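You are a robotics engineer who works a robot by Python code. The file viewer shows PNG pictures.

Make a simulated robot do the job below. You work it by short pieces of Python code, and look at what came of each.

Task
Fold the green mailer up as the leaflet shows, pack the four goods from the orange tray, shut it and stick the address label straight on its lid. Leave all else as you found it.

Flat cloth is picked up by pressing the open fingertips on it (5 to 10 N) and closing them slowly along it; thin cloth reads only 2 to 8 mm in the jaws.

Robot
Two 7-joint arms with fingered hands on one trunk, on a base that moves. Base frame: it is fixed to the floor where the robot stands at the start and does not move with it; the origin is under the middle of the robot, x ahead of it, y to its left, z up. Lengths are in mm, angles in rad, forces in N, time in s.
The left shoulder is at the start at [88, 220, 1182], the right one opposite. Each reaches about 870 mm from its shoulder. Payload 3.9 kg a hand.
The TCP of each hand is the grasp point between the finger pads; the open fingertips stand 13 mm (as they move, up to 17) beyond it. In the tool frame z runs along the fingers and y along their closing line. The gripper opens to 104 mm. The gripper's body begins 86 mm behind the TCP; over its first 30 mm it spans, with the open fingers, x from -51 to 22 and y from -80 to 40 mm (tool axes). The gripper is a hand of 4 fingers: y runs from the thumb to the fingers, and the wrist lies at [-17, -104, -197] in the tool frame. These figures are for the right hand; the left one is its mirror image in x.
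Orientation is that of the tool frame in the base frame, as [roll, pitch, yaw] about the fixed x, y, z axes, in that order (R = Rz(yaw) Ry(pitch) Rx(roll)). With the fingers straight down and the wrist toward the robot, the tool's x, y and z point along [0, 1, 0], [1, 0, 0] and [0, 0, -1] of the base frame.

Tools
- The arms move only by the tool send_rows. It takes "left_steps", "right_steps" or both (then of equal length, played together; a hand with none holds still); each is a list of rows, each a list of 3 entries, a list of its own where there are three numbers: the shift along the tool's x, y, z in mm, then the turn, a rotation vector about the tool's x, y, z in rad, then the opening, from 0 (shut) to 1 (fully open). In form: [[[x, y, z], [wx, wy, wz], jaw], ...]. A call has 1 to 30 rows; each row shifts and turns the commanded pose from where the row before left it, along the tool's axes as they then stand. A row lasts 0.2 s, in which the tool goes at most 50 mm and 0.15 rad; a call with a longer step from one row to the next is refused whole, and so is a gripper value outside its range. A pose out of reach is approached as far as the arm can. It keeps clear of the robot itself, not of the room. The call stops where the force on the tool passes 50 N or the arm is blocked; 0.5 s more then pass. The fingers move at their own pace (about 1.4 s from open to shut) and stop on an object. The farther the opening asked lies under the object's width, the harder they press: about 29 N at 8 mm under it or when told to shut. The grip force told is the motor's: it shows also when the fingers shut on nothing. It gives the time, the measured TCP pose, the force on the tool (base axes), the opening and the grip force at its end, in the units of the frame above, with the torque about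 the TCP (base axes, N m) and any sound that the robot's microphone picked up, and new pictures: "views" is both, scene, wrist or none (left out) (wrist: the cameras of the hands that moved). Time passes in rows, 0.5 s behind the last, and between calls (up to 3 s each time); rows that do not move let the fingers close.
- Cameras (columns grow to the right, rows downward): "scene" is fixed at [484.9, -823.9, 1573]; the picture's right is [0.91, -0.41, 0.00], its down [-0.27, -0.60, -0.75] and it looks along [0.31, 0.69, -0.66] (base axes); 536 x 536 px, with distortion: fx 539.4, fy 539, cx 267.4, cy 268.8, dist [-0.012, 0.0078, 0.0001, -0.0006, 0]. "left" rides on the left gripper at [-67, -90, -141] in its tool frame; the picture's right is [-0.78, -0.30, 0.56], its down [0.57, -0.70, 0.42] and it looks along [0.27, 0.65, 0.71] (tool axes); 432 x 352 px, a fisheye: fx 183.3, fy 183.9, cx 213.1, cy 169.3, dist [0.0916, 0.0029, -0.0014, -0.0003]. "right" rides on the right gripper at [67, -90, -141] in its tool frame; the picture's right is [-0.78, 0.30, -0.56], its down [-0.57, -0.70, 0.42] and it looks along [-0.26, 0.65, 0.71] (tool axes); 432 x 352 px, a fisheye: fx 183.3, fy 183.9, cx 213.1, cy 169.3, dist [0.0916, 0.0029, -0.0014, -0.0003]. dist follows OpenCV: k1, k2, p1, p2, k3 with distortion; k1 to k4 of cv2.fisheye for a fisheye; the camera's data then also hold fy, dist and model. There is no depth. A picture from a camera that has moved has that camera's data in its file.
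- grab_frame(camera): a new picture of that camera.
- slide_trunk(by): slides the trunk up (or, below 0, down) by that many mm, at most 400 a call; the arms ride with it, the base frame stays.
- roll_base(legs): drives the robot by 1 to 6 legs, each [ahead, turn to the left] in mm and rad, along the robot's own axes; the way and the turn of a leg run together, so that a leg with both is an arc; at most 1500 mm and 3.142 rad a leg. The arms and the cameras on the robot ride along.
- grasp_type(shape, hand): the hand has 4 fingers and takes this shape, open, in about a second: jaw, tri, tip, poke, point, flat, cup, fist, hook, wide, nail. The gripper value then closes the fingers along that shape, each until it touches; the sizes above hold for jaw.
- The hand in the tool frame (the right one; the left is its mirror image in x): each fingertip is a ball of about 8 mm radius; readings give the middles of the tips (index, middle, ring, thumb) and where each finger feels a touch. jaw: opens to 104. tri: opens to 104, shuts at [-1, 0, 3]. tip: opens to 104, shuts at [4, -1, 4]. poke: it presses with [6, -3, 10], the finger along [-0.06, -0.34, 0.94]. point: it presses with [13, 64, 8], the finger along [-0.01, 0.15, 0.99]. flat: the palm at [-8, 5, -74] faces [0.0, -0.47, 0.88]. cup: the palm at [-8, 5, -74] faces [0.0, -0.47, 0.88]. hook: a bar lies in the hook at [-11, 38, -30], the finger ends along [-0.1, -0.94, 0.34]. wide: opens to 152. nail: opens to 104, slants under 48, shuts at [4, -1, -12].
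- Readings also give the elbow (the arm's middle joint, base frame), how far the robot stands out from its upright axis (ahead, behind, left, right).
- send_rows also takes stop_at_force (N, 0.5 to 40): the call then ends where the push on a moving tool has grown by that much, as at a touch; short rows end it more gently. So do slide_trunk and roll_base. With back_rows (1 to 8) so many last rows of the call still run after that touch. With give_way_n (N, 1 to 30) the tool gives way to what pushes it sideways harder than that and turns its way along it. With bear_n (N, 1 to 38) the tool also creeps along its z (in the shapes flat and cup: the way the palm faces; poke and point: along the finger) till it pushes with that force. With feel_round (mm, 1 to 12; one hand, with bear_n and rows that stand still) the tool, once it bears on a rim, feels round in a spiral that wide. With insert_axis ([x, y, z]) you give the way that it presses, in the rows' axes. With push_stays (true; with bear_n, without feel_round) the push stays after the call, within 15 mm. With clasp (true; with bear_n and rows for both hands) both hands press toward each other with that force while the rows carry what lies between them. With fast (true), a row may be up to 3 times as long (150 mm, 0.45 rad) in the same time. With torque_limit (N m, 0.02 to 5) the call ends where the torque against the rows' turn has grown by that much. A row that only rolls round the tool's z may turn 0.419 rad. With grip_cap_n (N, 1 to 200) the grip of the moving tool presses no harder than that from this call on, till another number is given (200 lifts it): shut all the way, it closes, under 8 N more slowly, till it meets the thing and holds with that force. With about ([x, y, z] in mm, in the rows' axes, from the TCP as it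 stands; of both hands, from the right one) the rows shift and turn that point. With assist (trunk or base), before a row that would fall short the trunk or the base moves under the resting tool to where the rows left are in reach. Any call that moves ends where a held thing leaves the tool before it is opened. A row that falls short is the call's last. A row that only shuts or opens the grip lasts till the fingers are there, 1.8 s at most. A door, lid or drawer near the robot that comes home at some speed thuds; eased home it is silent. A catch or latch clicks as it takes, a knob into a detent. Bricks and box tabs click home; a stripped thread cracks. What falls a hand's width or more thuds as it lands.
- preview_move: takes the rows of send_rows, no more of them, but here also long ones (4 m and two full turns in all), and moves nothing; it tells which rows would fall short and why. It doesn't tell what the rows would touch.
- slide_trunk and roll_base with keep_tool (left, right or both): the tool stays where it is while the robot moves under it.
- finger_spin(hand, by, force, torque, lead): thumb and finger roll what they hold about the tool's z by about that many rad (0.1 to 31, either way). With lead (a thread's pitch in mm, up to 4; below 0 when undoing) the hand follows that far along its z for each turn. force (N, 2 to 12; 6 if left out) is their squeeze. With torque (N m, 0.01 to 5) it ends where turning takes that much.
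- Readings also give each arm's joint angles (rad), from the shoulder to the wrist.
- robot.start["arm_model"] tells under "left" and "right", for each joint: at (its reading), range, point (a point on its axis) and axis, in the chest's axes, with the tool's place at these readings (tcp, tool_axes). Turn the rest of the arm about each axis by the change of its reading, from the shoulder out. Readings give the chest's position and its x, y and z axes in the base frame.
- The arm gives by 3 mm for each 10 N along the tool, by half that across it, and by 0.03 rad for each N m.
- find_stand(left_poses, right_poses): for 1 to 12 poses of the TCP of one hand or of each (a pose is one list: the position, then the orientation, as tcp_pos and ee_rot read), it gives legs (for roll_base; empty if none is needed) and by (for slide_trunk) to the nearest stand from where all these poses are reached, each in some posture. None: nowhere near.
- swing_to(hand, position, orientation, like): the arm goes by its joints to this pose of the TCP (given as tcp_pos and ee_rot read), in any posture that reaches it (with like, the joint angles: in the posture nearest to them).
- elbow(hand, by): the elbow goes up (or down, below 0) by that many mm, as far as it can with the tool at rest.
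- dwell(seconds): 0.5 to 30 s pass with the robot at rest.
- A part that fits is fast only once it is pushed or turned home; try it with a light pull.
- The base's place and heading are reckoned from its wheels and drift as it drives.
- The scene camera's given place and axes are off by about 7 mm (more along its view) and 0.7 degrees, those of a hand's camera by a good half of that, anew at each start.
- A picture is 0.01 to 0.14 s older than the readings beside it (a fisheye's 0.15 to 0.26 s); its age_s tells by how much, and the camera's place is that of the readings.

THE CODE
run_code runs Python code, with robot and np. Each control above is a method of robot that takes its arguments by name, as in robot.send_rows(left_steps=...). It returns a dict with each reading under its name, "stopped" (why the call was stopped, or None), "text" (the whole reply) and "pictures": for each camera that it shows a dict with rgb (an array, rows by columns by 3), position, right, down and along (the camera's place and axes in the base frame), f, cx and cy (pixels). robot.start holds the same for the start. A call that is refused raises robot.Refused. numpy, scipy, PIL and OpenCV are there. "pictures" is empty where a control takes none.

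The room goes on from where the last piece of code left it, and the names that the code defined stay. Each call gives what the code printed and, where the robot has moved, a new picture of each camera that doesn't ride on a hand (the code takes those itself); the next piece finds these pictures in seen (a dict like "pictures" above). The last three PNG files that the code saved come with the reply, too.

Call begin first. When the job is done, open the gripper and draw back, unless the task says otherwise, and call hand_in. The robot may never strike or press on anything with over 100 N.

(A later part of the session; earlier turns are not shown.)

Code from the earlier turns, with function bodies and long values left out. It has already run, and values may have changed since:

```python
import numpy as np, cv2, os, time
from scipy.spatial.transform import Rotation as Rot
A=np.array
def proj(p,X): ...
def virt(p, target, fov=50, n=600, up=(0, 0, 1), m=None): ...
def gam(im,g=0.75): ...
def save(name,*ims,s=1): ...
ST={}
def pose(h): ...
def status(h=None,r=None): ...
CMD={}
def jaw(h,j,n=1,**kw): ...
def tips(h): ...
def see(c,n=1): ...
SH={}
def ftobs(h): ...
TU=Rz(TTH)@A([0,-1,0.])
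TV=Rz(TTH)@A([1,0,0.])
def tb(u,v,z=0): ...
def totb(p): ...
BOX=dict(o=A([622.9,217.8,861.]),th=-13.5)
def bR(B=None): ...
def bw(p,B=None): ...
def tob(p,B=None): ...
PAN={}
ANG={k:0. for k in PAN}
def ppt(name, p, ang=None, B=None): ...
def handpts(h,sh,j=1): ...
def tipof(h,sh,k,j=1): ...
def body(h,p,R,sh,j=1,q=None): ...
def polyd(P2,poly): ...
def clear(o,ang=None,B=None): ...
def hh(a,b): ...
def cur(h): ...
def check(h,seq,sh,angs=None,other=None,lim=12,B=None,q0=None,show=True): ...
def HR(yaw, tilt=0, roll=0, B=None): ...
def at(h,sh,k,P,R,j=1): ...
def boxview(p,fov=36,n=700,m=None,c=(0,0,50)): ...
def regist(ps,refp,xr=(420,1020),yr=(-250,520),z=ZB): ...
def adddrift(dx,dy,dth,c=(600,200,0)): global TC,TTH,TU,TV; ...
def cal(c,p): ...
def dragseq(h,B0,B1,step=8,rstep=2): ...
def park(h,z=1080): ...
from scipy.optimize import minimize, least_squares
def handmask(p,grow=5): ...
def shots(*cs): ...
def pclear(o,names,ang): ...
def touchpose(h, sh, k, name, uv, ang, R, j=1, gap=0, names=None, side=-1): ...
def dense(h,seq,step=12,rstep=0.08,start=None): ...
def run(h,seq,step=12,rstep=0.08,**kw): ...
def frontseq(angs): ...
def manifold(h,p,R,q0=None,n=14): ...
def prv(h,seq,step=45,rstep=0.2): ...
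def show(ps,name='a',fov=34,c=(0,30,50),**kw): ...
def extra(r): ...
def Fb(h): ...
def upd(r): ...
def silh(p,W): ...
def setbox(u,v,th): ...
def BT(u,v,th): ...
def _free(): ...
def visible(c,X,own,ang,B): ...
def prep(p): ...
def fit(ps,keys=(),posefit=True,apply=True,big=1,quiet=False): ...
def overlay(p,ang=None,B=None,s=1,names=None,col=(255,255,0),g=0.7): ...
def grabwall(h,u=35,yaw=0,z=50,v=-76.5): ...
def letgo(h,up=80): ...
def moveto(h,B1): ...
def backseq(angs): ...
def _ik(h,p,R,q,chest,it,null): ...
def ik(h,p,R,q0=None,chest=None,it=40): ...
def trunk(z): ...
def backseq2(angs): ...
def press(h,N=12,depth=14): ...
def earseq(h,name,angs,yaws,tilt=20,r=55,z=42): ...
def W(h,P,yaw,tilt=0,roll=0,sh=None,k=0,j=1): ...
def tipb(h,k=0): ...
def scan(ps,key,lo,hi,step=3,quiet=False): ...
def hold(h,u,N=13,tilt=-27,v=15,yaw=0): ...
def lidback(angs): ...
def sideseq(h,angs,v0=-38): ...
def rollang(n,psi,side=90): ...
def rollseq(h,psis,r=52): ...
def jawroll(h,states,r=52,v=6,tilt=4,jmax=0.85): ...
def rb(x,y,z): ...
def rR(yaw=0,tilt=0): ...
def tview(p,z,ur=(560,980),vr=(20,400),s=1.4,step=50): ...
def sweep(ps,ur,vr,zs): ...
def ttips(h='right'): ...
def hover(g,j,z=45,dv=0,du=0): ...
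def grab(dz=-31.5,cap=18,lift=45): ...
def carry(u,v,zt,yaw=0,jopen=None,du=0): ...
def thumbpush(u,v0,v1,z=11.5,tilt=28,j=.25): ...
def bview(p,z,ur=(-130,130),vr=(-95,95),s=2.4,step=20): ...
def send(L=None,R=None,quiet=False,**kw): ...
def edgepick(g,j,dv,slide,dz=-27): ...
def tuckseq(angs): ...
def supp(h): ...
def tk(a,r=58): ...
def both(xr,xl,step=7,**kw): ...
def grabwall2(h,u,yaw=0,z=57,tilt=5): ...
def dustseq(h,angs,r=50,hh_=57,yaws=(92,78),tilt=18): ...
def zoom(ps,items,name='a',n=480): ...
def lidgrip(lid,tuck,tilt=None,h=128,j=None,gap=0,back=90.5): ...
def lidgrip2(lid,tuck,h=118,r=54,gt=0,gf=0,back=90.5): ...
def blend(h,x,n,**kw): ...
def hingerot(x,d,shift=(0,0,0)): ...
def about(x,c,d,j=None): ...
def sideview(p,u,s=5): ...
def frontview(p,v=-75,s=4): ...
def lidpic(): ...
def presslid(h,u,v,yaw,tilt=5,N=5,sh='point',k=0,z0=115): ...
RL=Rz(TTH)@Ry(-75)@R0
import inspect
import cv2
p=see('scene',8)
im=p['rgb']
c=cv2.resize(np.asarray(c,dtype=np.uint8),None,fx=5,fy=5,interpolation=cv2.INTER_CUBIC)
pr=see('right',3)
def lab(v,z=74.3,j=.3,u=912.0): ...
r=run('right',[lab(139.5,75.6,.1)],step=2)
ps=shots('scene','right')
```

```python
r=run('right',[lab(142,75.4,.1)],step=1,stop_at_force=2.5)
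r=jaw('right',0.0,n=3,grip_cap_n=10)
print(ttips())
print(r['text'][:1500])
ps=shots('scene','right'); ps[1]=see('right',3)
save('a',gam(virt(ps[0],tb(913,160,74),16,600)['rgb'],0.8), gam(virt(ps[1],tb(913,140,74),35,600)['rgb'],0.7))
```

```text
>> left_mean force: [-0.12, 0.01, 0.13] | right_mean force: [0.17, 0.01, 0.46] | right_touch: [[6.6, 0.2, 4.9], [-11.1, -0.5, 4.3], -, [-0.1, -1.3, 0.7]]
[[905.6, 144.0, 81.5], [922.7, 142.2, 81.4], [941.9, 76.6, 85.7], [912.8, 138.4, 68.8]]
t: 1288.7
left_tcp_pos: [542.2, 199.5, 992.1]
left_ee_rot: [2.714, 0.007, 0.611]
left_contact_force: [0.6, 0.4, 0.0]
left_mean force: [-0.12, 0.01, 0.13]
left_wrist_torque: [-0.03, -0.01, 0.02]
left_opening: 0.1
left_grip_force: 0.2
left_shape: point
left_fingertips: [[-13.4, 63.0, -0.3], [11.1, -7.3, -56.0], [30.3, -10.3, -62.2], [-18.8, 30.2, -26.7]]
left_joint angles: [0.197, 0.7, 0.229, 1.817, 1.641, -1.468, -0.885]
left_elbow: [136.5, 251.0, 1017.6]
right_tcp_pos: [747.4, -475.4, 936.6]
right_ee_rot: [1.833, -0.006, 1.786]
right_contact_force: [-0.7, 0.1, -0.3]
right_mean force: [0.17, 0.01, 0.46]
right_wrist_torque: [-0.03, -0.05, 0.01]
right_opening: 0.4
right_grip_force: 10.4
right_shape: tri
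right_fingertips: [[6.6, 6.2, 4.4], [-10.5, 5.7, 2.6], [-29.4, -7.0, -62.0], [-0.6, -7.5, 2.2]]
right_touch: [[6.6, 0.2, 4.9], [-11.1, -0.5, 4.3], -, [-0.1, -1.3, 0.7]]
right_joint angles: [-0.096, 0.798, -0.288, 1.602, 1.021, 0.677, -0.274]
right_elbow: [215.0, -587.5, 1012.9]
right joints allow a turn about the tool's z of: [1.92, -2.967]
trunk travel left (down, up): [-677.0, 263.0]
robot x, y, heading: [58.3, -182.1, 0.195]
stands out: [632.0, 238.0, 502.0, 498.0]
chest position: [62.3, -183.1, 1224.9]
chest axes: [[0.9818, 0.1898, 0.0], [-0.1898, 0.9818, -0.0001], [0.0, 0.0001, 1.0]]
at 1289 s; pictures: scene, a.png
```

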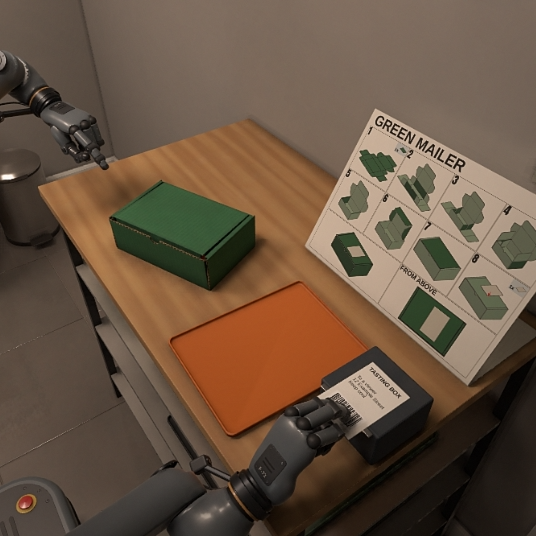

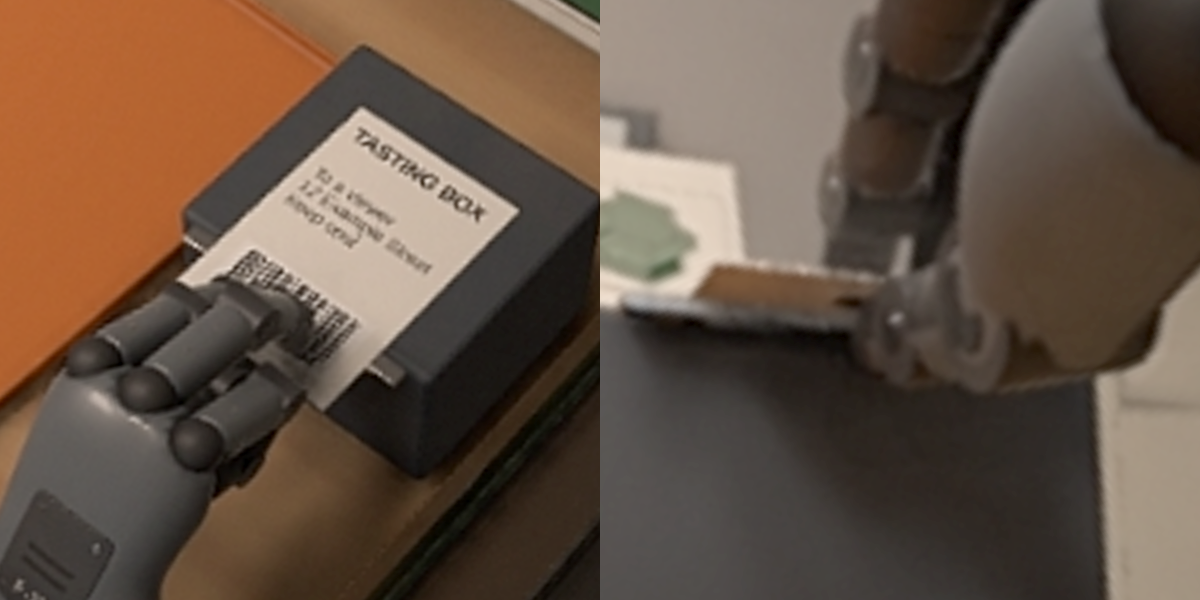

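```python
for v,z in [(141,80),(139,88)]:
    r=run('right',[lab(v,z,0.0)],step=1.5,stop_at_force=6)
    print(ttips(), ST['right_contact_force'], ST.get('right_touch'), r['stopped'])
ps=shots('scene','right'); ps[1]=see('right',3)
save('a',gam(virt(ps[0],tb(913,170,74),18,600)['rgb'],0.8), gam(virt(ps[1],tb(913,170,84),45,600)['rgb'],0.7))
```

```text
>> right_touch: [[7.2, 0.1, 5.2], [-11.5, -0.4, 4.1], -, [0.3, -0.9, 1.0]]
[[905.5, 142.7, 85.9], [922.9, 141.1, 84.9], [942.1, 75.1, 92.4], [912.6, 137.1, 73.2]] [0.7, 0.4, 0.2] [[7.2, 0.1, 5.2], [-11.5, -0.4, 4.1], None, [0.3, -0.9, 1.0]] None
  >> right_touch: [[7.4, 0.0, 4.3], [-10.6, -0.2, 5.0], -, [0.6, -0.8, 0.9]]
[[904.6, 141.0, 94.8], [922.0, 139.3, 93.8], [941.2, 73.4, 101.4], [911.2, 135.3, 82.7]] [0.2, -0.1, 0.5] [[7.4, 0.0, 4.3], [-10.6, -0.2, 5.0], None, [0.6, -0.8, 0.9]] None
at 1293 s; pictures: scene, a.png
```

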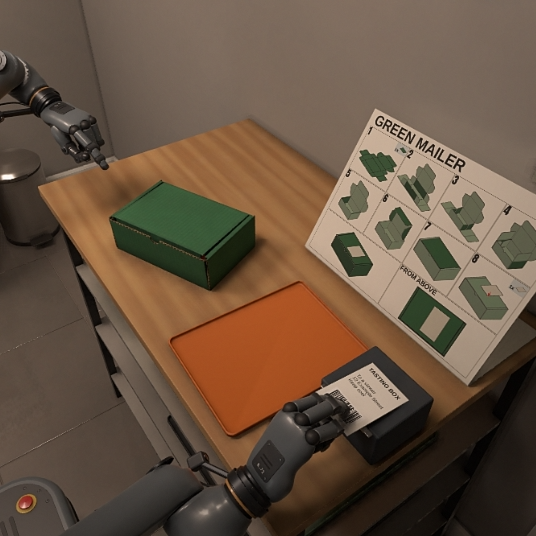

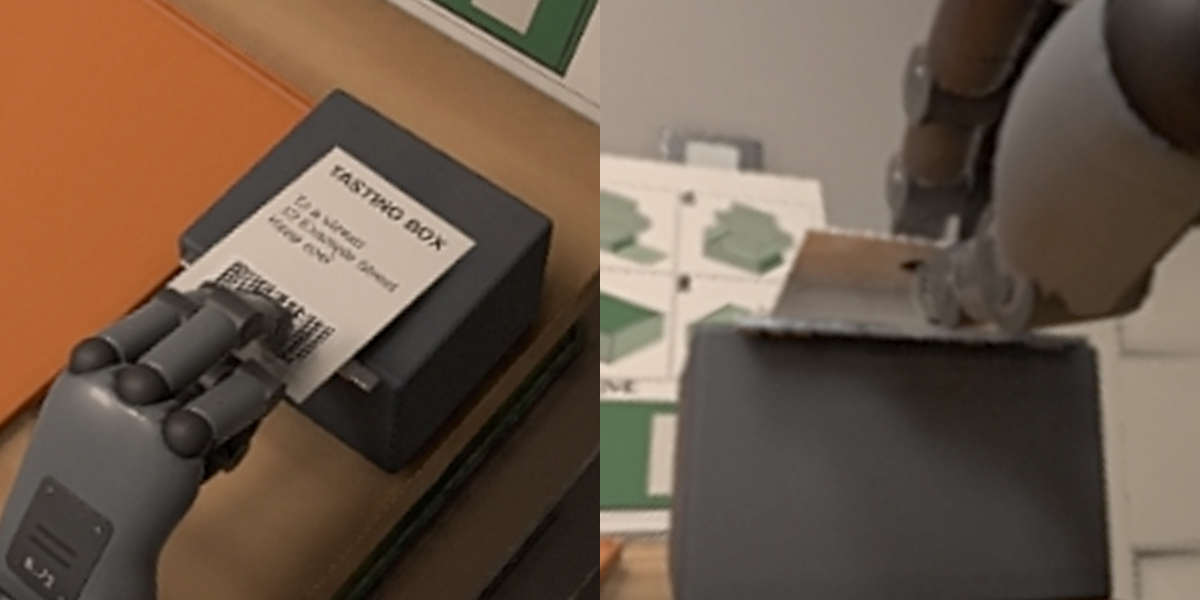

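```python
for v,z in [(137,105),(132,140)]:
    r=run('right',[lab(v,z,0.0)],step=3,stop_at_force=6)
    print(ttips(), ST['right_contact_force'], ST.get('right_touch'), r['stopped'])
ps=shots('scene','right'); ps[1]=see('right',3)
save('a',gam(virt(ps[0],tb(913,170,120),20,600)['rgb'],0.8), gam(virt(ps[1],tb(913,170,130),55,600)['rgb'],0.7))
```

```text
>> right_touch: [[7.6, 0.2, 3.9], [-11.2, -0.7, 2.6], -, [0.0, -1.0, 1.9]]
[[904.8, 139.3, 111.1], [922.2, 137.6, 110.1], [941.6, 70.7, 118.9], [911.5, 133.6, 99.0]] [-0.1, 0.9, 0.5] [[7.6, 0.2, 3.9], [-11.2, -0.7, 2.6], None, [0.0, -1.0, 1.9]] None
  >> right_touch: [[6.5, 0.3, 3.4], [-10.8, -0.8, 2.2], -, [-0.4, -1.1, 1.9]]
[[906.3, 133.4, 145.4], [923.7, 131.7, 144.4], [943.0, 64.7, 153.2], [912.9, 127.6, 133.3]] [0.1, 0.3, 0.1] [[6.5, 0.3, 3.4], [-10.8, -0.8, 2.2], None, [-0.4, -1.1, 1.9]] None
at 1298 s; pictures: scene, a.png
```

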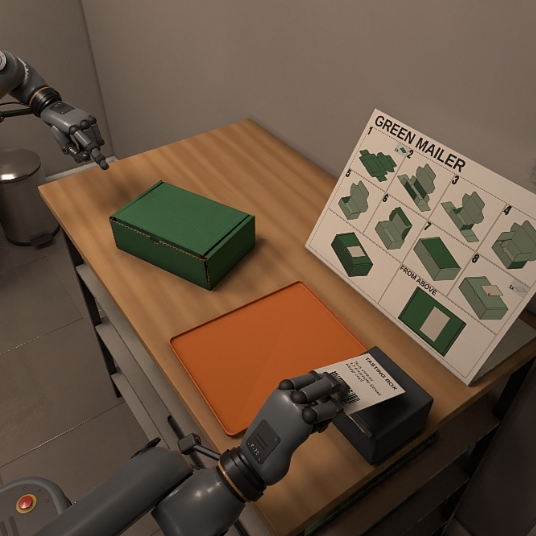

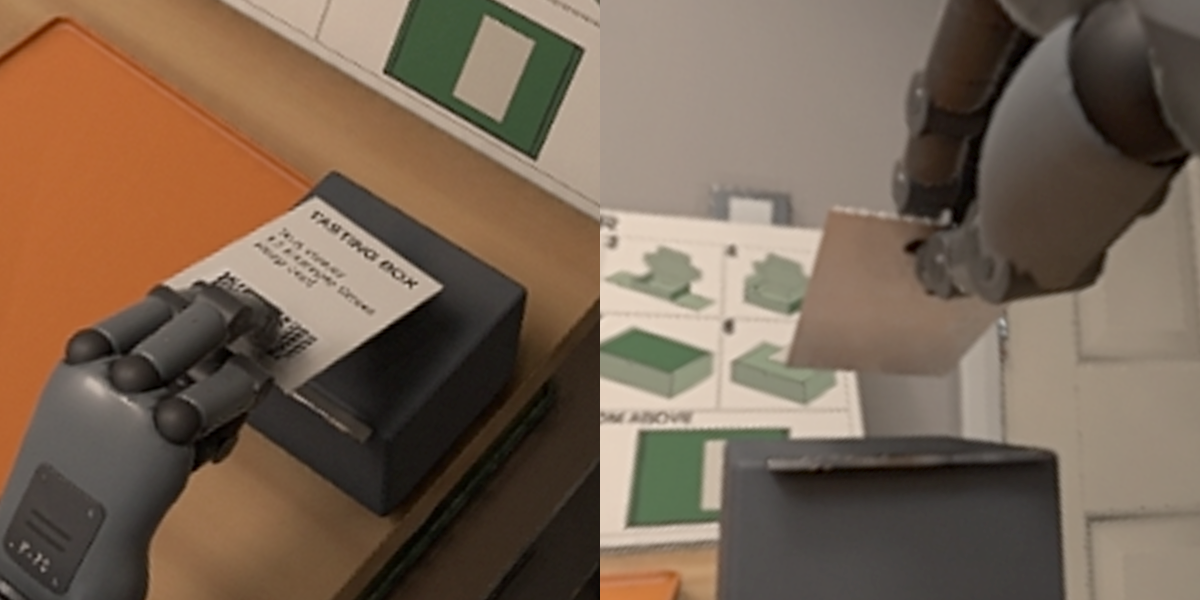

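```python
ps=[see('scene',4),see('right',4)]
v0=virt(ps[0],tb(913,170,120),20,600); v1=virt(ps[1],tb(913,170,130),55,600)
print(v0.keys())
LC={'nl':[-38,-57,0],'nr':[38,-57,0],'fl':[-38,57,0],'fr':[38,57,0]}
def labfit(obs,p0,R0_):
    def f(x):
        R=Rot.from_rotvec(x[3:]).as_matrix()@R0_; p=p0+x[:3]
        out=[]
        for v,k,uv,w in obs:
            X=p+R@A(LC[k]); d=np.linalg.norm(X-A(v['position']))
            out+=list((np.ravel(proj(v,X))-A(uv))*d/v['f']*w)
        return out
    s=least_squares(f,np.zeros(6)); 
    return p0+s.x[:3],Rot.from_rotvec(s.x[3:]).as_matrix()@R0_,np.round(s.fun,1)
obs=[(v0,'fl',(318,197),1),(v0,'fr',(443,286),1),(v0,'nr',(283,396),1),(v1,'nl',(232,206),1),(v1,'fl',(187,365),1),(v1,'fr',(345,376),1)]
RT=np.column_stack([TU,TV,[0,0,1]])
pL,RLb,res=labfit(obs,tb(913,175,125),RT)
print(totb(pL),np.degrees(Rot.from_matrix(RT.T@RLb).as_euler('xyz')),res)
print({k:np.round(totb(pL+RLb@A(c)),1).tolist() for k,c in LC.items()})
tp,tR=pose('right')
LH=(tR.T@(pL-tp),tR.T@RLb); print(LH)
def drawlab(v,p,R,col=(255,0,0)):
    im=np.ascontiguousarray(gam(v['rgb'],0.7)).astype(np.uint8)
    q=[np.ravel(proj(v,p+R@A(LC[k]))) for k in ['nl','nr','fr','fl']]
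    cv2.polylines(im,[np.int32(np.round(np.array(q)*16))],True,col,1,cv2.LINE_AA,4); return im
save('a',drawlab(v0,pL,RLb),drawlab(v1,pL,RLb))
```

```text
dict_keys(['rgb', 'position', 'right', 'down', 'along', 'f', 'fy', 'cx', 'cy', 'dist', 'model'])
[913.8 171.3 125.8] [-18.9   2.4  -2.2] [-0.2  0.7  1.2  1.7  1.5  0.7 -1.6 -0.2 -1.5 -0.5 -0.3 -1.1]
{'nl': [874.6, 118.8, 145.8], 'nr': [950.4, 115.9, 142.6], 'fl': [877.1, 226.6, 109.0], 'fr': [953.0, 223.8, 105.8]}
(array([-1. , -2.7, 46.1]), array([[-1. , -0. , -0. ],
       [-0. , -0.1,  1. ],
       [-0. ,  1. ,  0.1]]))
at 1298 s; pictures: a.png
```

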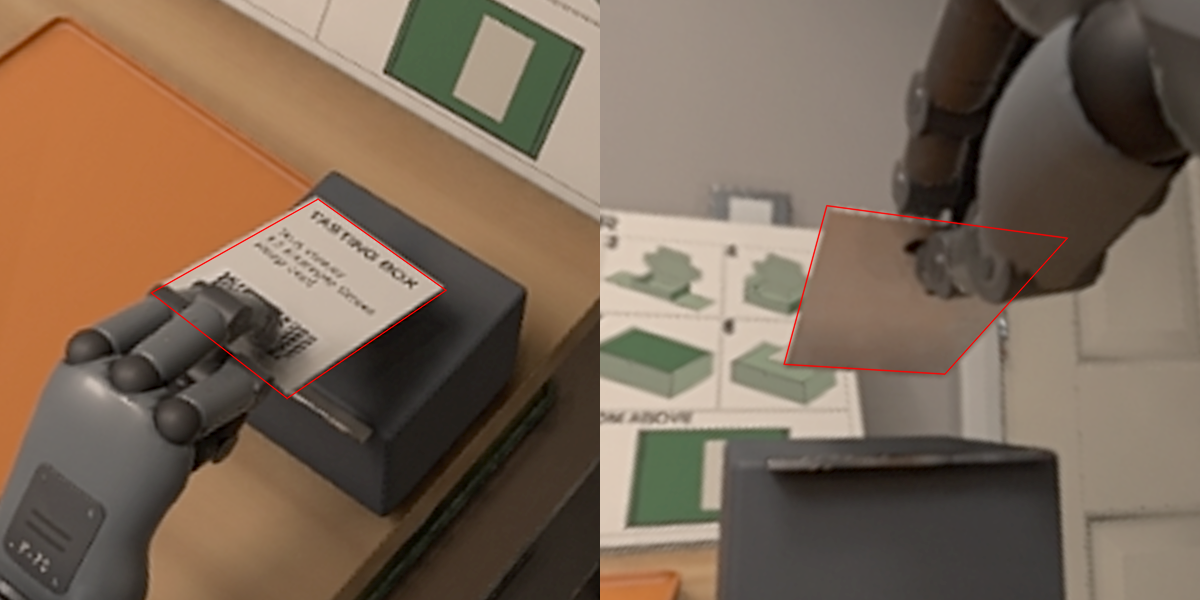

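```python
ps=shots()
fit(ps)
print(BOX, totb(BOX['o']))
seq=[lab(130,175,0.0),(bw([150,-70,175]),HR(-8,75),0.0),(bw([19,-47,160]),HR(0,75),0.0)]
prv('right',seq)
print({k:(v if not hasattr(v,'shape') else v.shape) for k,v in PAN.items()} if isinstance(PAN,dict) else PAN)
show(ps)
```

```text
fit: table uv [400.7 180.2] th 23.2 {}
{'o': array([680.7,  33.5, 861.5]), 'th': np.float64(35.37105605134565)} [400.7 180.2   1.5]
  preview 12 ['every row is in reach']
{'floor': (None, array([0., 0., 0.]), array([1., 0., 0.]), array([[-118. ,  -76.5,    0. ],
       [ 118. ,  -76.5,    0. ],
       [ 118. ,   76.5,    0. ],
       [-118. ,   76.5,    0. ]])), 'front': ('floor', array([  0. , -76.5,   0. ]), array([-1.,  0.,  0.]), array([[-115. ,  -76.5,    0. ],
       [ 115. ,  -76.5,    0. ],
       [ 115. , -154. ,    0. ],
       [  11. , -154. ,    0. ],
       [   8. , -147. ,    0. ],
       [   0. , -144. ,    0. ],
       [  -8. , -147. ,    0. ],
       [ -11. , -154. ,    0. ],
       [-115. , -154. ,    0. ]])), 'back': ('floor', array([ 0. , 76.5,  0. ]), array([1., 0., 0.]), array([[-115. ,   76.5,    0. ],
       [ 115. ,   76.5,    0. ],
       [ 115. ,  154. ,    0. ],
       [-115. ,  154. ,    0. ]])), 'lid': ('back', array([  0., 154.,   0.]), array([1., 0., 0.]), array([[-108.5,  154. ,    0. ],
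       [ 108.5,  154. ,    0. ],
       [ 108.5,  304. ,    0. ],
       [-108.5,  304. ,    0. ]])), 'tuck': ('lid', array([  0., 304.,   0.]), array([1., 0., 0.]), array([[-101.,  304.,    0.],
       [ 101.,  304.,    0.],
       [ 101.,  360.,    0.],
       [  96.,  370.,    0.],
       [  86.,  375.,    0.],
       [ -86.,  375.,    0.],
       [ -96.,  370.,    0.],
       [-101.,  360.,    0.]])), 'feR': ('front', array([115.,   0.,   0.]), array([ 0., -1.,  0.]), array([[ 115.,  -80.,    0.],
       [ 187.,  -80.,    0.],
       [ 187., -136.,    0.],
       [ 163., -149.,    0.],
       [ 115., -152.,    0.]])), 'beR': ('back', array([115.,   0.,   0.]), array([ 0., -1.,  0.]), array([[115.,  80.,   0.],
       [187.,  80.,   0.],
       [187., 136.,   0.],
       [163., 149.,   0.],
       [115., 152.,   0.]])), 'dustR': ('lid', array([108.5,   0. ,   0. ]), array([ 0., -1.,  0.]), array([[108.5, 156. ,   0. ],
       [128. , 166. ,   0. ],
       [147. , 182. ,   0. ],
       [163. , 200. ,   0. ],
       [175. , 221. ,   0. ],
       [175. , 272. ,   0. ],
       [108.5, 295. ,   0. ]])), 'sideR': ('floor', array([118.,   0.,   0.]), array([ 0., -1.,  0.]), array([[118., -77.,   0.],
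       [196., -77.,   0.],
       [196.,  77.,   0.],
       [118.,  77.,   0.]])), 'stripR': ('sideR', array([196.,   0.,   0.]), array([ 0., -1.,  0.]), array([[196. , -73.5,   0. ],
       [203. , -73.5,   0. ],
       [203. ,  73.5,   0. ],
       [196. ,  73.5,   0. ]])), 'innerR': ('stripR', array([203.,   0.,   0.]), array([ 0., -1.,  0.]), array([[203. , -73.5,   0. ],
       [279. , -70.5,   0. ],
       [279. ,  70.5,   0. ],
       [203. ,  73.5,   0. ]])), 'feL': ('front', array([-115.,    0.,    0.]), array([0., 1., 0.]), array([[-115.,  -80.,    0.],
       [-187.,  -80.,    0.],
       [-187., -136.,    0.],
       [-163., -149.,    0.],
       [-115., -152.,    0.]])), 'beL': ('back', array([-115.,    0.,    0.]), array([0., 1., 0.]), array([[-115.,   80.,    0.],
       [-187.,   80.,    0.],
       [-187.,  136.,    0.],
       [-163.,  149.,    0.],
       [-115.,  152.,    0.]])), 'dustL': ('lid', array([-108.5,    0. ,    0. ]), array([0., 1., 0.]), array([[-108.5,  156. ,    0. ],
       [-128. ,  166. ,    0. ],
       [-147. ,  182. ,    0. ],
       [-163. ,  200. ,    0. ],
       [-175. ,  221. ,    0. ],
       [-175. ,  272. ,    0. ],
       [-108.5,  295. ,    0. ]])), 'sideL': ('floor', array([-118.,    0.,    0.]), array([0., 1., 0.]), array([[-118.,  -77.,    0.],
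       [-196.,  -77.,    0.],
       [-196.,   77.,    0.],
       [-118.,   77.,    0.]])), 'stripL': ('sideL', array([-196.,    0.,    0.]), array([0., 1., 0.]), array([[-196. ,  -73.5,    0. ],
       [-203. ,  -73.5,    0. ],
       [-203. ,   73.5,    0. ],
       [-196. ,   73.5,    0. ]])), 'innerL': ('stripL', array([-203.,    0.,    0.]), array([0., 1., 0.]), array([[-203. ,  -73.5,    0. ],
       [-279. ,  -70.5,    0. ],
       [-279. ,   70.5,    0. ],
       [-203. ,   73.5,    0. ]]))}
at 1298 s; pictures: scene, a.png
```

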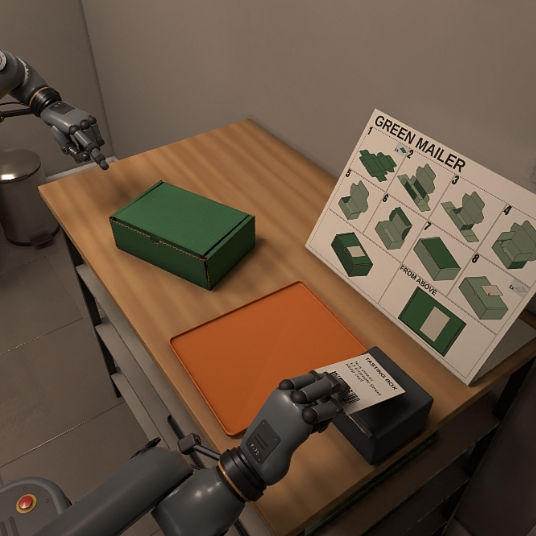

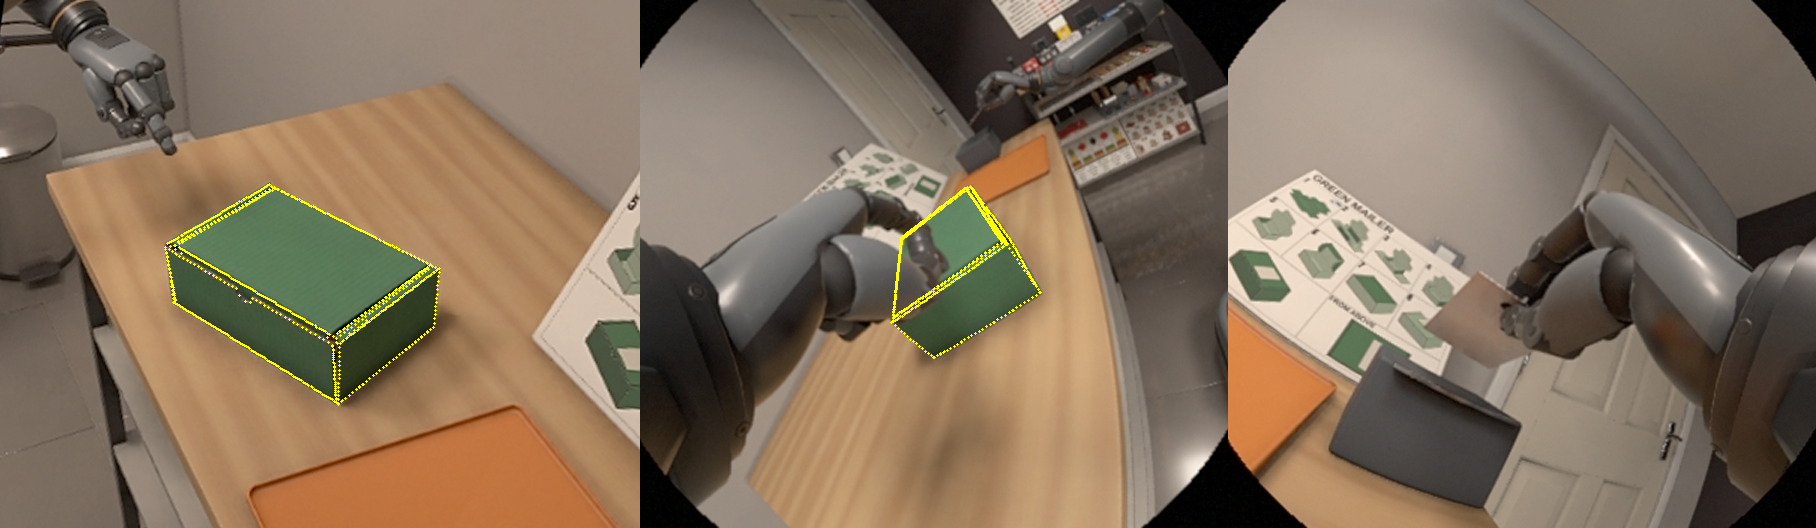

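```python
r=run('right',seq,step=14,rstep=0.05)
print(ST.get('right_touch'), r['stopped'])
status()
ps=[see('scene',3),see('left',3),see('right',3)]
tp,tR=pose('right'); pL=tp+tR@LH[0]; RLb=tR@LH[1]
print(tob(pL),np.degrees(Rot.from_matrix(bR().T@RLb).as_euler('xyz')))
vs_=[virt(ps[0],bw([19,0,120]),16,600),virt(ps[1],bw([19,0,120]),36,600),virt(ps[2],bw([19,0,120]),60,600)]
save('a',*[drawlab(v,pL,RLb) for v in vs_])
```

```text
>> right_touch: [[7.0, -1.5, 3.2], [-10.3, -0.5, 2.1], -, [0.4, -0.8, 2.4]]
  >> right_touch: [[7.6, -0.9, 3.1], [-11.5, -1.1, 2.4], -, [-0.8, -0.9, 3.5]]
[[7.6, -0.9, 3.1], [-11.5, -1.1, 2.4], None, [-0.8, -0.9, 3.5]] None
L [542.2 199.5 992.1] F [0.  1.  0.3] open 0.1 grip 0.1 q [0.2, 0.7, 0.23, 1.82, 1.64, -1.47, -0.88]
R [ 652.5   -9.5 1024.3] F [0.2 0.3 0.4] open 0.0 grip 10.1 q [0.03, -0.04, -0.51, 1.88, 1.17, 0.09, -1.22]
[ 19.7  -4.1 148.3] [-18.6   2.1  -2.2]
at 1307 s; pictures: scene, a.png
```

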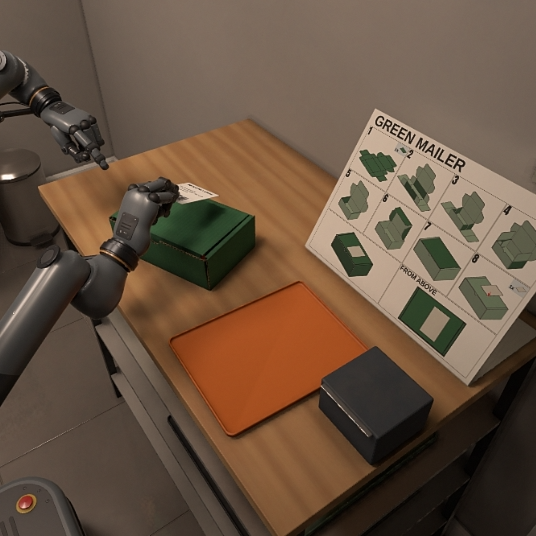

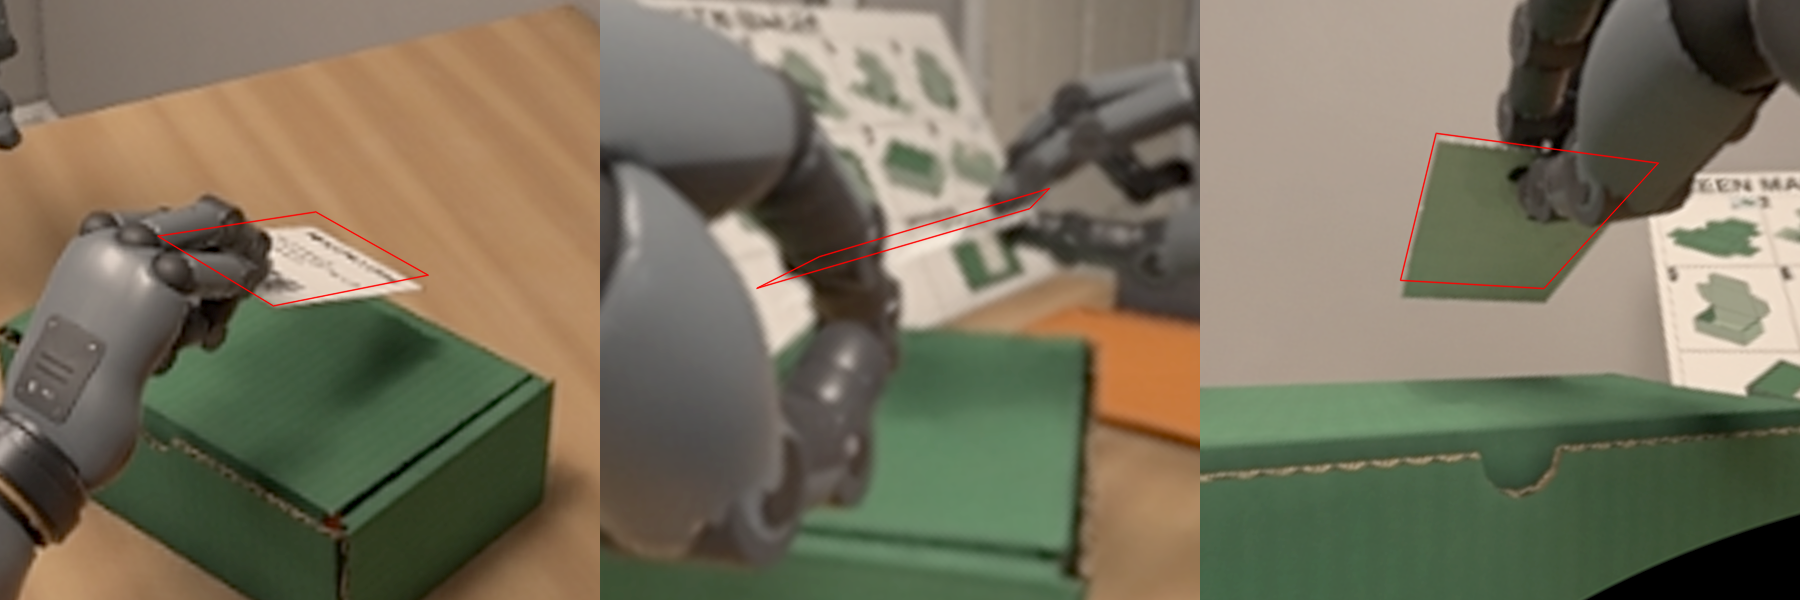

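```python
v0,v2,v1=vs_
obs=[(v0,'fl',(302,227),1),(v0,'fr',(421,290),1),(v0,'nr',(272,307),.5),(v1,'nl',(237,141),1),(v1,'fl',(201,297),1),(v1,'fr',(348,302),1)]
pL,RLb,res=labfit(obs,pL,RLb)
print(tob(pL),np.degrees(Rot.from_matrix(bR().T@RLb).as_euler('xyz')),res)
print({k:np.round(tob(pL+RLb@A(c)),1).tolist() for k,c in LC.items()})
LH=(tR.T@(pL-tp),tR.T@RLb); print(np.round(LH[0],1),np.round(LH[1],3))
print([np.round(tob(x),1).tolist() for x in tips('right')])
save('a',*[drawlab(v,pL,RLb) for v in vs_])
save('b',frontview(ps[2]))
print(SH.keys() if isinstance(SH,dict) else SH)
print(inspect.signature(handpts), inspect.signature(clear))
```

```text
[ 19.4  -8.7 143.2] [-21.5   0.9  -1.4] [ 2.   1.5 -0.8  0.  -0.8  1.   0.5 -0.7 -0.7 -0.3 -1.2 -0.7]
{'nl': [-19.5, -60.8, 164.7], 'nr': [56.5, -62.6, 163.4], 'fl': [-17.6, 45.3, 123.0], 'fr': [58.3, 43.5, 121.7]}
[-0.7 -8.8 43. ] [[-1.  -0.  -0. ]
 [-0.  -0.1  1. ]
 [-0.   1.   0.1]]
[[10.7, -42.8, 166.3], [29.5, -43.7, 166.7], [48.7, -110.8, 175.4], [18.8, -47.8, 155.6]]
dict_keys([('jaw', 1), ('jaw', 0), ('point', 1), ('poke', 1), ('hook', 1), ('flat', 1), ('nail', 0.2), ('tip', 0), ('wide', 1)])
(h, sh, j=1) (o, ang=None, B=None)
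at 1307 s; pictures: a.png, b.png
```

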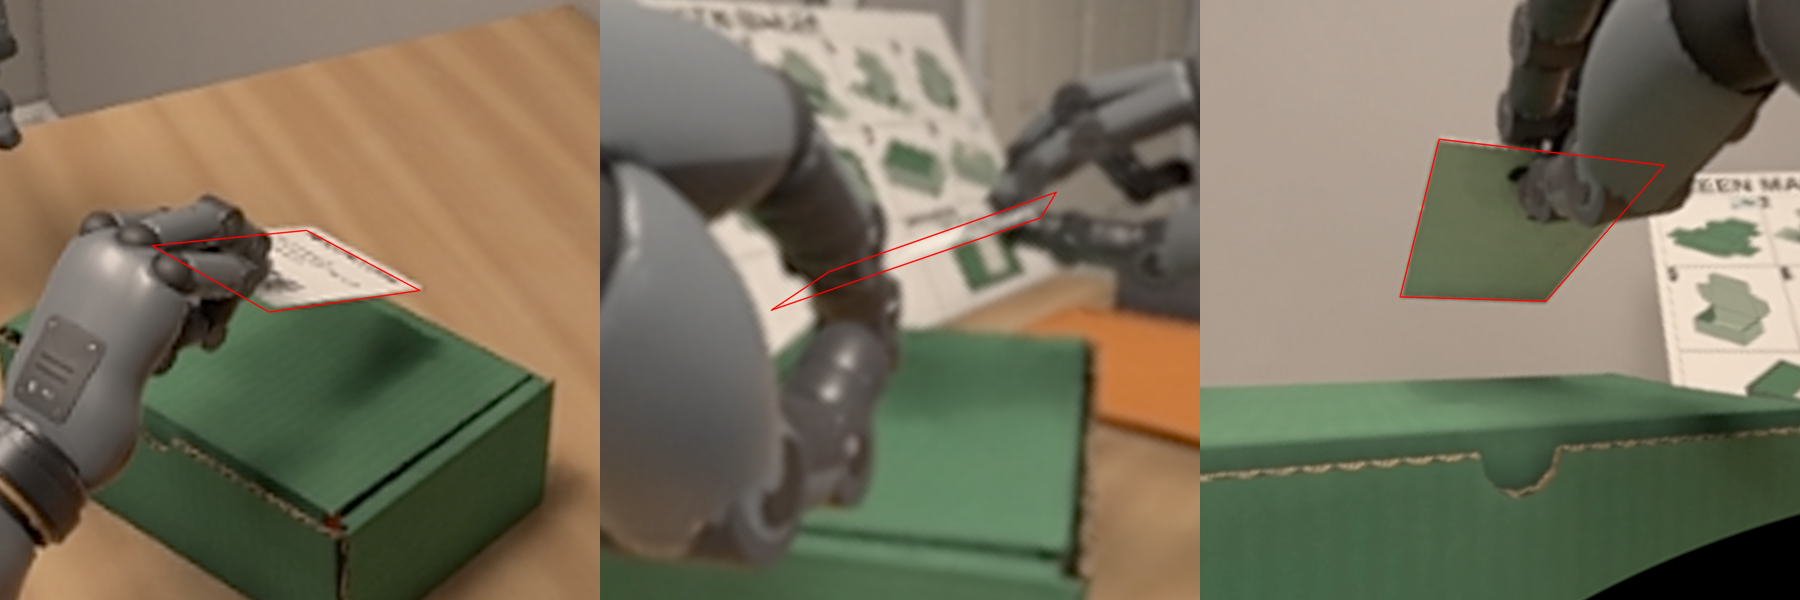

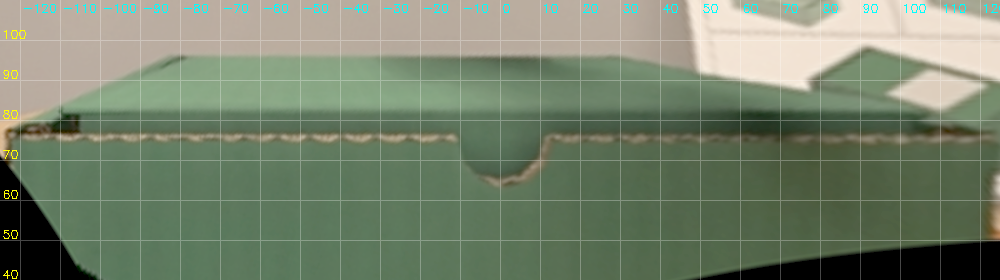

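```python
def labnow():
    tp,tR=pose('right'); return tp+tR@LH[0], tR@LH[1]
def far(p,R): return tob(p+R@A([0,57,0]))
pL,RLb=labnow(); print(far(pL,RLb))
d=A([19,56,92])-far(pL,RLb)
tgtR=(CMD['right'][0]+bR()@d, HR(1.0,75),0.0)
# keep the far edge where wanted after the small yaw
tp,tR=tgtR[0],tgtR[1]; off=pose('right')[0]-CMD['right'][0]
e=A([19,56,92])-far(tp+off+tR@LH[0],tR@LH[1]); tgtR=(tp+bR()@e,tR,0.0); print(tob(tgtR[0]))
seqL=[W('left',[-100,30,150],-90,25),W('left',[19,50,135],-90,25)]
print(prv('right',[tgtR]),prv('left',seqL))
print(check('left',seqL+[W('left',[19,48,89],-90,25)],'point'))
```

```text
[ 20.3  44.4 122.3]
[ 19.2 -35.4 129.7]
  preview 1 ['every row is in reach']
  preview 5 ['every row is in reach']
True True
left ik 0.3 margin (0.66, 6) | lid -1 thumb2@2, back 4 mid2@2, OTHER 77 idx2-idx@1
(array([ 0.7,  0.6, -0.3,  1.2,  1.6, -1.1, -1. ]), {'floor': (np.float64(77.12499941104807), 'thumb2', 2), 'front': (np.float64(108.3300457065727), 'thumb2', 2), 'back': (np.float64(3.682888668248353), 'mid2', 2), 'lid': (np.float64(-0.6002468347238707), 'thumb2', 2), 'tuck': (np.float64(99.84468403379638), 'thumb2', 2), 'feR': (np.float64(105.16113792594487), 'idx', 2), 'beR': (np.float64(88.02677466104213), 'idx', 2), 'dustR': (np.float64(81.01538337190784), 'idx', 2), 'sideR': (np.float64(91.35702625144522), 'idx', 2), 'stripR': (np.float64(84.3927165069149), 'idx', 2), 'innerR': (np.float64(84.39271650691488), 'idx', 2), 'feL': (np.float64(57.28893992749512), 'thumb2', 2), 'beL': (np.float64(33.505567666664916), 'thumb2', 2), 'dustL': (np.float64(25.86216853919087), 'thumb2', 2), 'sideL': (np.float64(32.44077633265215), 'thumb2', 2), 'stripL': (np.float64(27.32298915907989), 'thumb2', 2), 'innerL': (np.float64(27.322989159079917), 'thumb2', 2), 'table':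 (np.float64(79.62499941104807), 'thumb2', 2), 'OTHER': (np.float64(76.70486775756804), 'idx2-idx', 1)})
at 1307 s; pictures: scene
```

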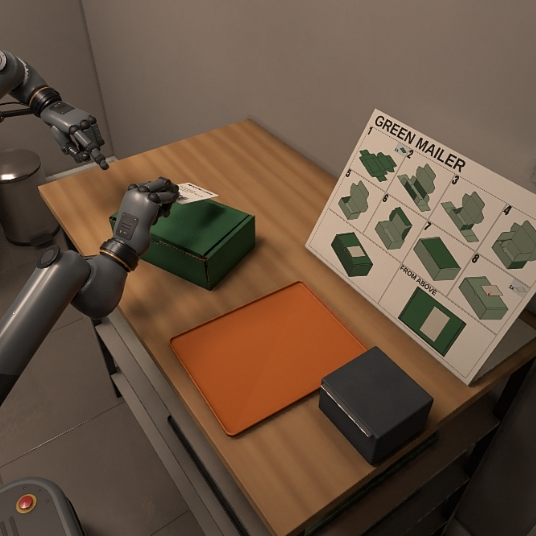

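```python
seqL=[W('left',[-100,30,150],-80,10),W('left',[19,50,135],-70,3)]
_=check('left',seqL+[W('left',[19,48,89],-70,3)],'point')
if prv('left',seqL+[W('left',[19,48,89],-70,3)]):
    run('right',[tgtR],step=6,stop_at_force=4)
    run('left',seqL,step=18,rstep=0.07)
    status()
    ps=[see('scene',3),see('left',3),see('right',3)]
    pL,RLb=labnow()
    vs_=[virt(ps[0],bw([19,0,100]),16,600),virt(ps[1],bw([19,0,100]),50,600),virt(ps[2],bw([19,0,100]),60,600)]
    save('a',*[drawlab(v,pL,RLb) for v in vs_])
    print(far(pL,RLb))
```

```text
left ik 0.3 margin (0.67, 6) | lid 2 idx@2, OTHER 58 thumb2-idx@1
  preview 7 ['every row is in reach']
  >> right_touch: [[7.5, -1.3, 3.0], [-11.3, -0.7, 1.4], -, [0.3, -0.6, 2.6]]
  >> right_touch: [[7.0, -1.2, 2.1], [-11.3, -0.9, 2.5], -, [-0.2, -0.8, 2.9]]
L [687.2  94.  988.7] F [ 0.  -0.3  0.3] open 0.1 grip 0.2 q [0.69, 0.59, -0.35, 1.61, 0.99, -1.33, -0.21]
R [663.   -3.8 990.2] F [ 0.3  0.1 -0.8] open 0.0 grip 9.9 q [0.16, 0.13, -0.63, 1.75, 1.16, 0.3, -1.04]
[20.2 56.2 88.1]
at 1311 s; pictures: scene, a.png
```

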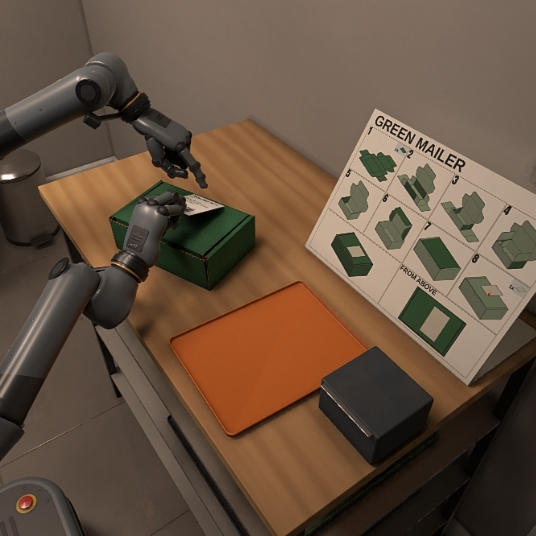

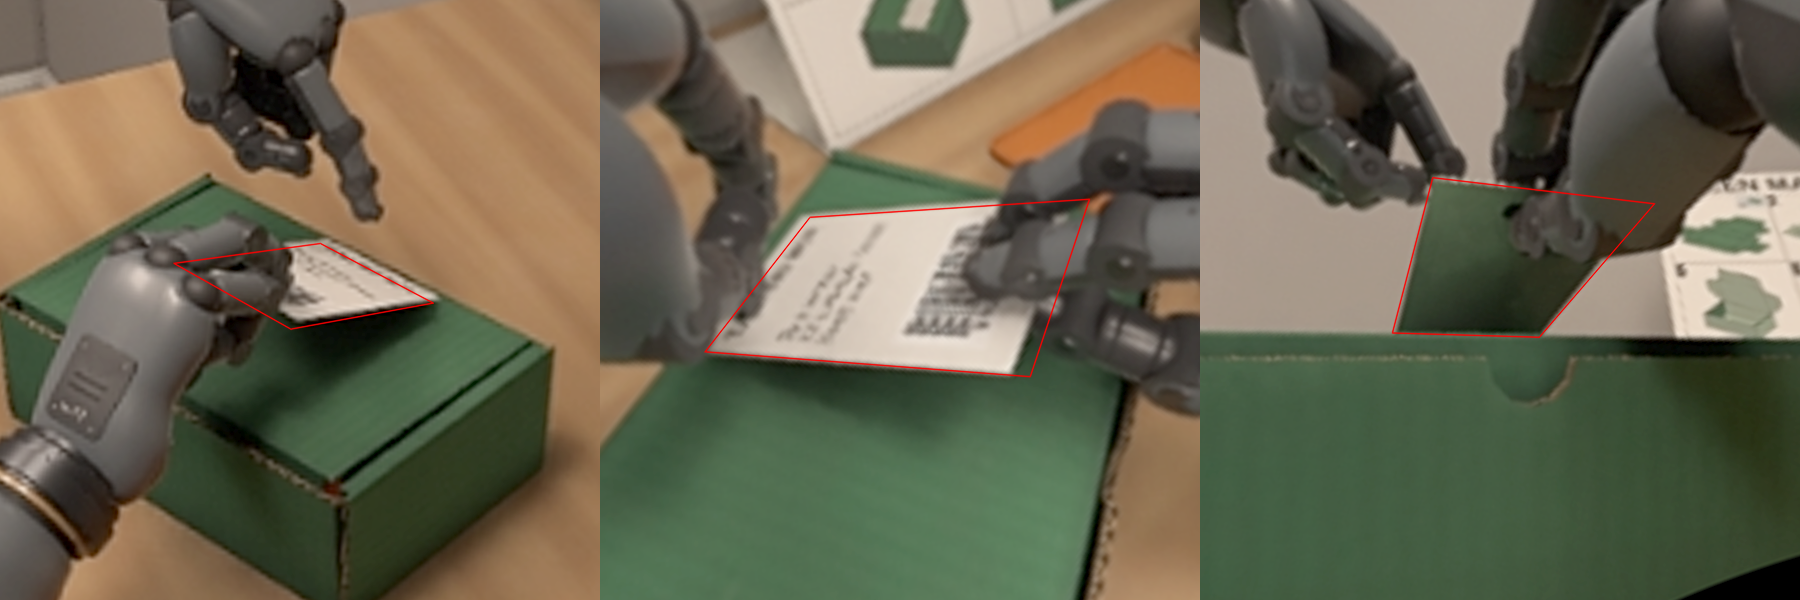

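```python
from scipy.ndimage import map_coordinates, gaussian_filter
def edgepts(v,P0,P1,ts,sign,rng=14,chan=None):
    # search the luminance step across the projected edge P0->P1; sign=+1: brighter on the left of the direction in the picture
    g=gaussian_filter(np.asarray(v['rgb'],float)[...,[0,2]].mean(2),1.0)
    a=np.ravel(proj(v,P0)); b=np.ravel(proj(v,P1)); d=(b-a)/np.linalg.norm(b-a); n=A([-d[1],d[0]])
    out=[]
    for t in ts:
        c=np.ravel(proj(v,P0+(P1-P0)*t)); s=np.arange(-rng,rng+.1,.25)
        prof=np.mean([map_coordinates(g,[(c[1]+s*n[1]+k*d[1]),(c[0]+s*n[0]+k*d[0])],order=1) for k in (-2,0,2)],0)
        gr=np.gradient(prof); gr=np.abs(gr) if sign==0 else gr*sign
        i=np.argmax(gr); w=gr[max(0,i-6):i+7].clip(0)**2; ss=(s[max(0,i-6):i+7]*w).sum()/w.sum()
        out.append(c+ss*n)
    return out
def labedge(vs,spec,p0,R0_,flat=False,rng=14):
    E=[]
    for i,k0,k1,t0,t1 in spec:
        for q in edgepts(vs[i],p0+R0_@A(LC[k0]),p0+R0_@A(LC[k1]),np.linspace(t0,t1,8),0,rng): E.append((i,k0,k1,q))
    def mk(x):
        if flat: return p0+bR()@A([x[0],x[1],0]), Rot.from_rotvec([0,0,x[5]]).as_matrix()@R0_
        return p0+x[:3],Rot.from_rotvec(x[3:]).as_matrix()@R0_
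    def f(x):
        p,R=mk(x); out=[]
        for i,k0,k1,q in E:
            v=vs[i]; a=np.ravel(proj(v,p+R@A(LC[k0]))); b=np.ravel(proj(v,p+R@A(LC[k1]))); d=(b-a)/np.linalg.norm(b-a)
            out.append((d[0]*(q-a)[1]-d[1]*(q-a)[0])*np.linalg.norm(p-A(v['position']))/v['f'])
        return out+list(x*1e-3)
    s=least_squares(f,np.zeros(6),loss='soft_l1',f_scale=0.7); p,R=mk(s.x)
    return p,R,E,np.round(A(s.fun[:-6]).reshape(-1,8).mean(1),1)
def drawE(vs,p,R,E):
    ims=[drawlab(v,p,R) for v in vs]
    for i,_,_,q in E: cv2.circle(ims[i],(int(round(q[0])),int(round(q[1]))),2,(0,255,255),-1)
    return ims
def rep(p,R): print('centre',np.round(tob(p),1),'rpy',np.round(np.degrees(Rot.from_matrix(bR().T@R).as_euler('xyz')),1),'far',np.round(far(p,R),1))
spec=[(0,'fl','fr',.1,.9),(0,'nr','fr',.1,.9),(1,'nl','fl',.12,.9),(1,'nr','fr',.45,.95),(1,'nl','nr',.05,.3),(2,'nl','fl',.1,.8),(2,'nr','fr',.6,.9)]
p1,R1,E,res=labedge(vs_,spec,pL,RLb,rng=22); p1,R1,E,res=labedge(vs_,spec,p1,R1,rng=9); rep(p1,R1); print(res)
save('a',*drawE(vs_,p1,R1,E))
Bk=dict(BOX); fit(ps,apply=False)
save('b',*[overlay(v) for v in vs_])
```

```text
centre [ 20.5   8.3 108. ] rpy [-21.4  -0.6   0.1] far [20.6 61.3 87.1]
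[-0.4 -1.1 -0.2 -0.6  0.1 -0.6 -0.5]
Traceback (most recent call last):
  File "code139", line 37, in <module>
    Bk=dict(BOX); fit(ps,apply=False)
                  ~~~^^^^^^^^^^^^^^^^
KeyError: 'w3'
at 1311 s; pictures: a.png
```

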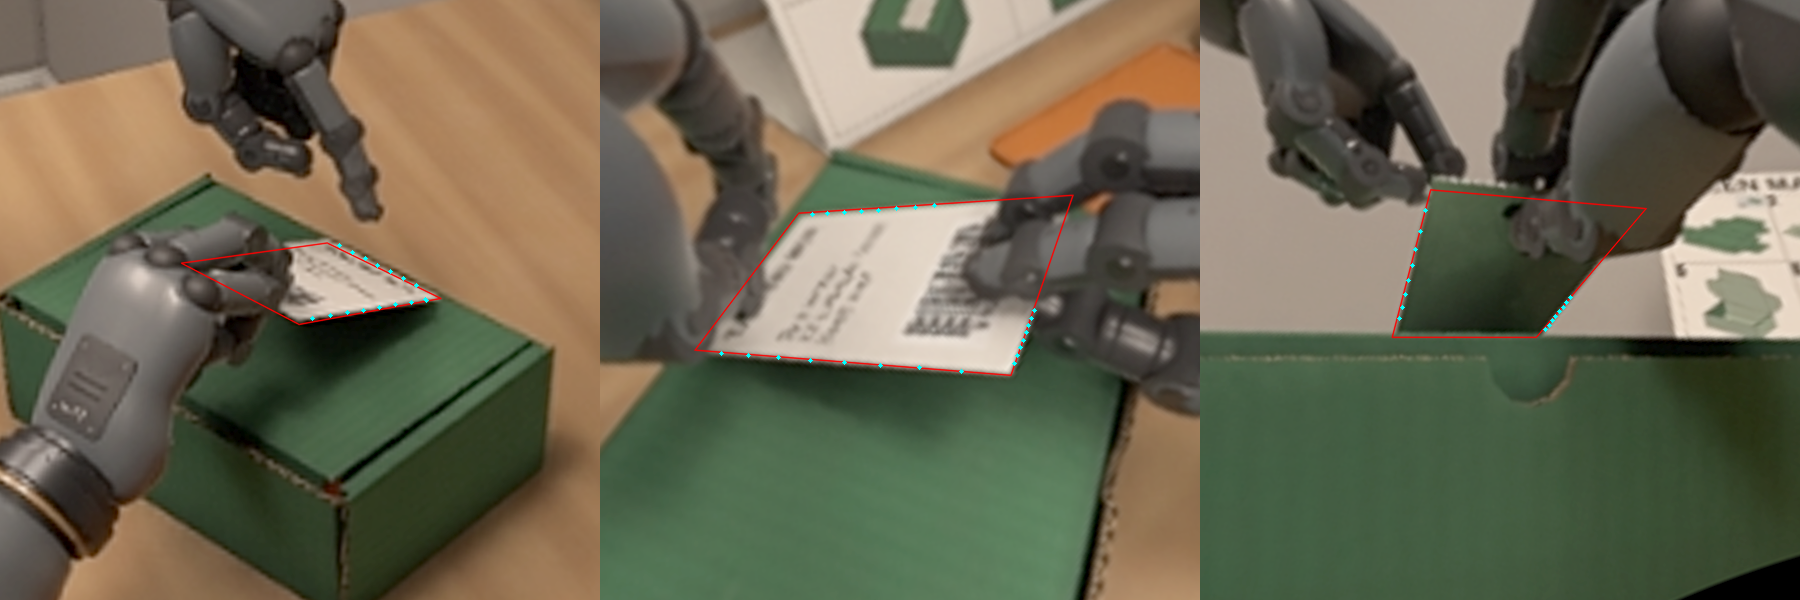

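```python
ps=shots(); B_old={k:np.copy(v) for k,v in BOX.items()}
fit(ps); print(BOX,B_old); rep(p1,R1)
vs2=[virt(ps[0],bw([0,0,60]),17,600),virt(ps[1],bw([0,0,70]),75,600),virt(ps[2],bw([0,-60,60]),100,600)]
save('b',*[overlay(v) for v in vs2])
save('c',bview(ps[0],80),bview(ps[1],80))
```

```text
fit: table uv [397.5 180.1] th 22.6 {}
{'o': array([680. ,  36.6, 861.5]), 'th': np.float64(34.711552972244505)} {'o': array([680.7,  33.5, 861.5]), 'th': array(35.4)}
centre [ 23.4   7.4 108. ] rpy [-21.4  -0.6   0.8] far [22.9 60.5 87.1]
at 1312 s; pictures: scene, b.png, c.png
```

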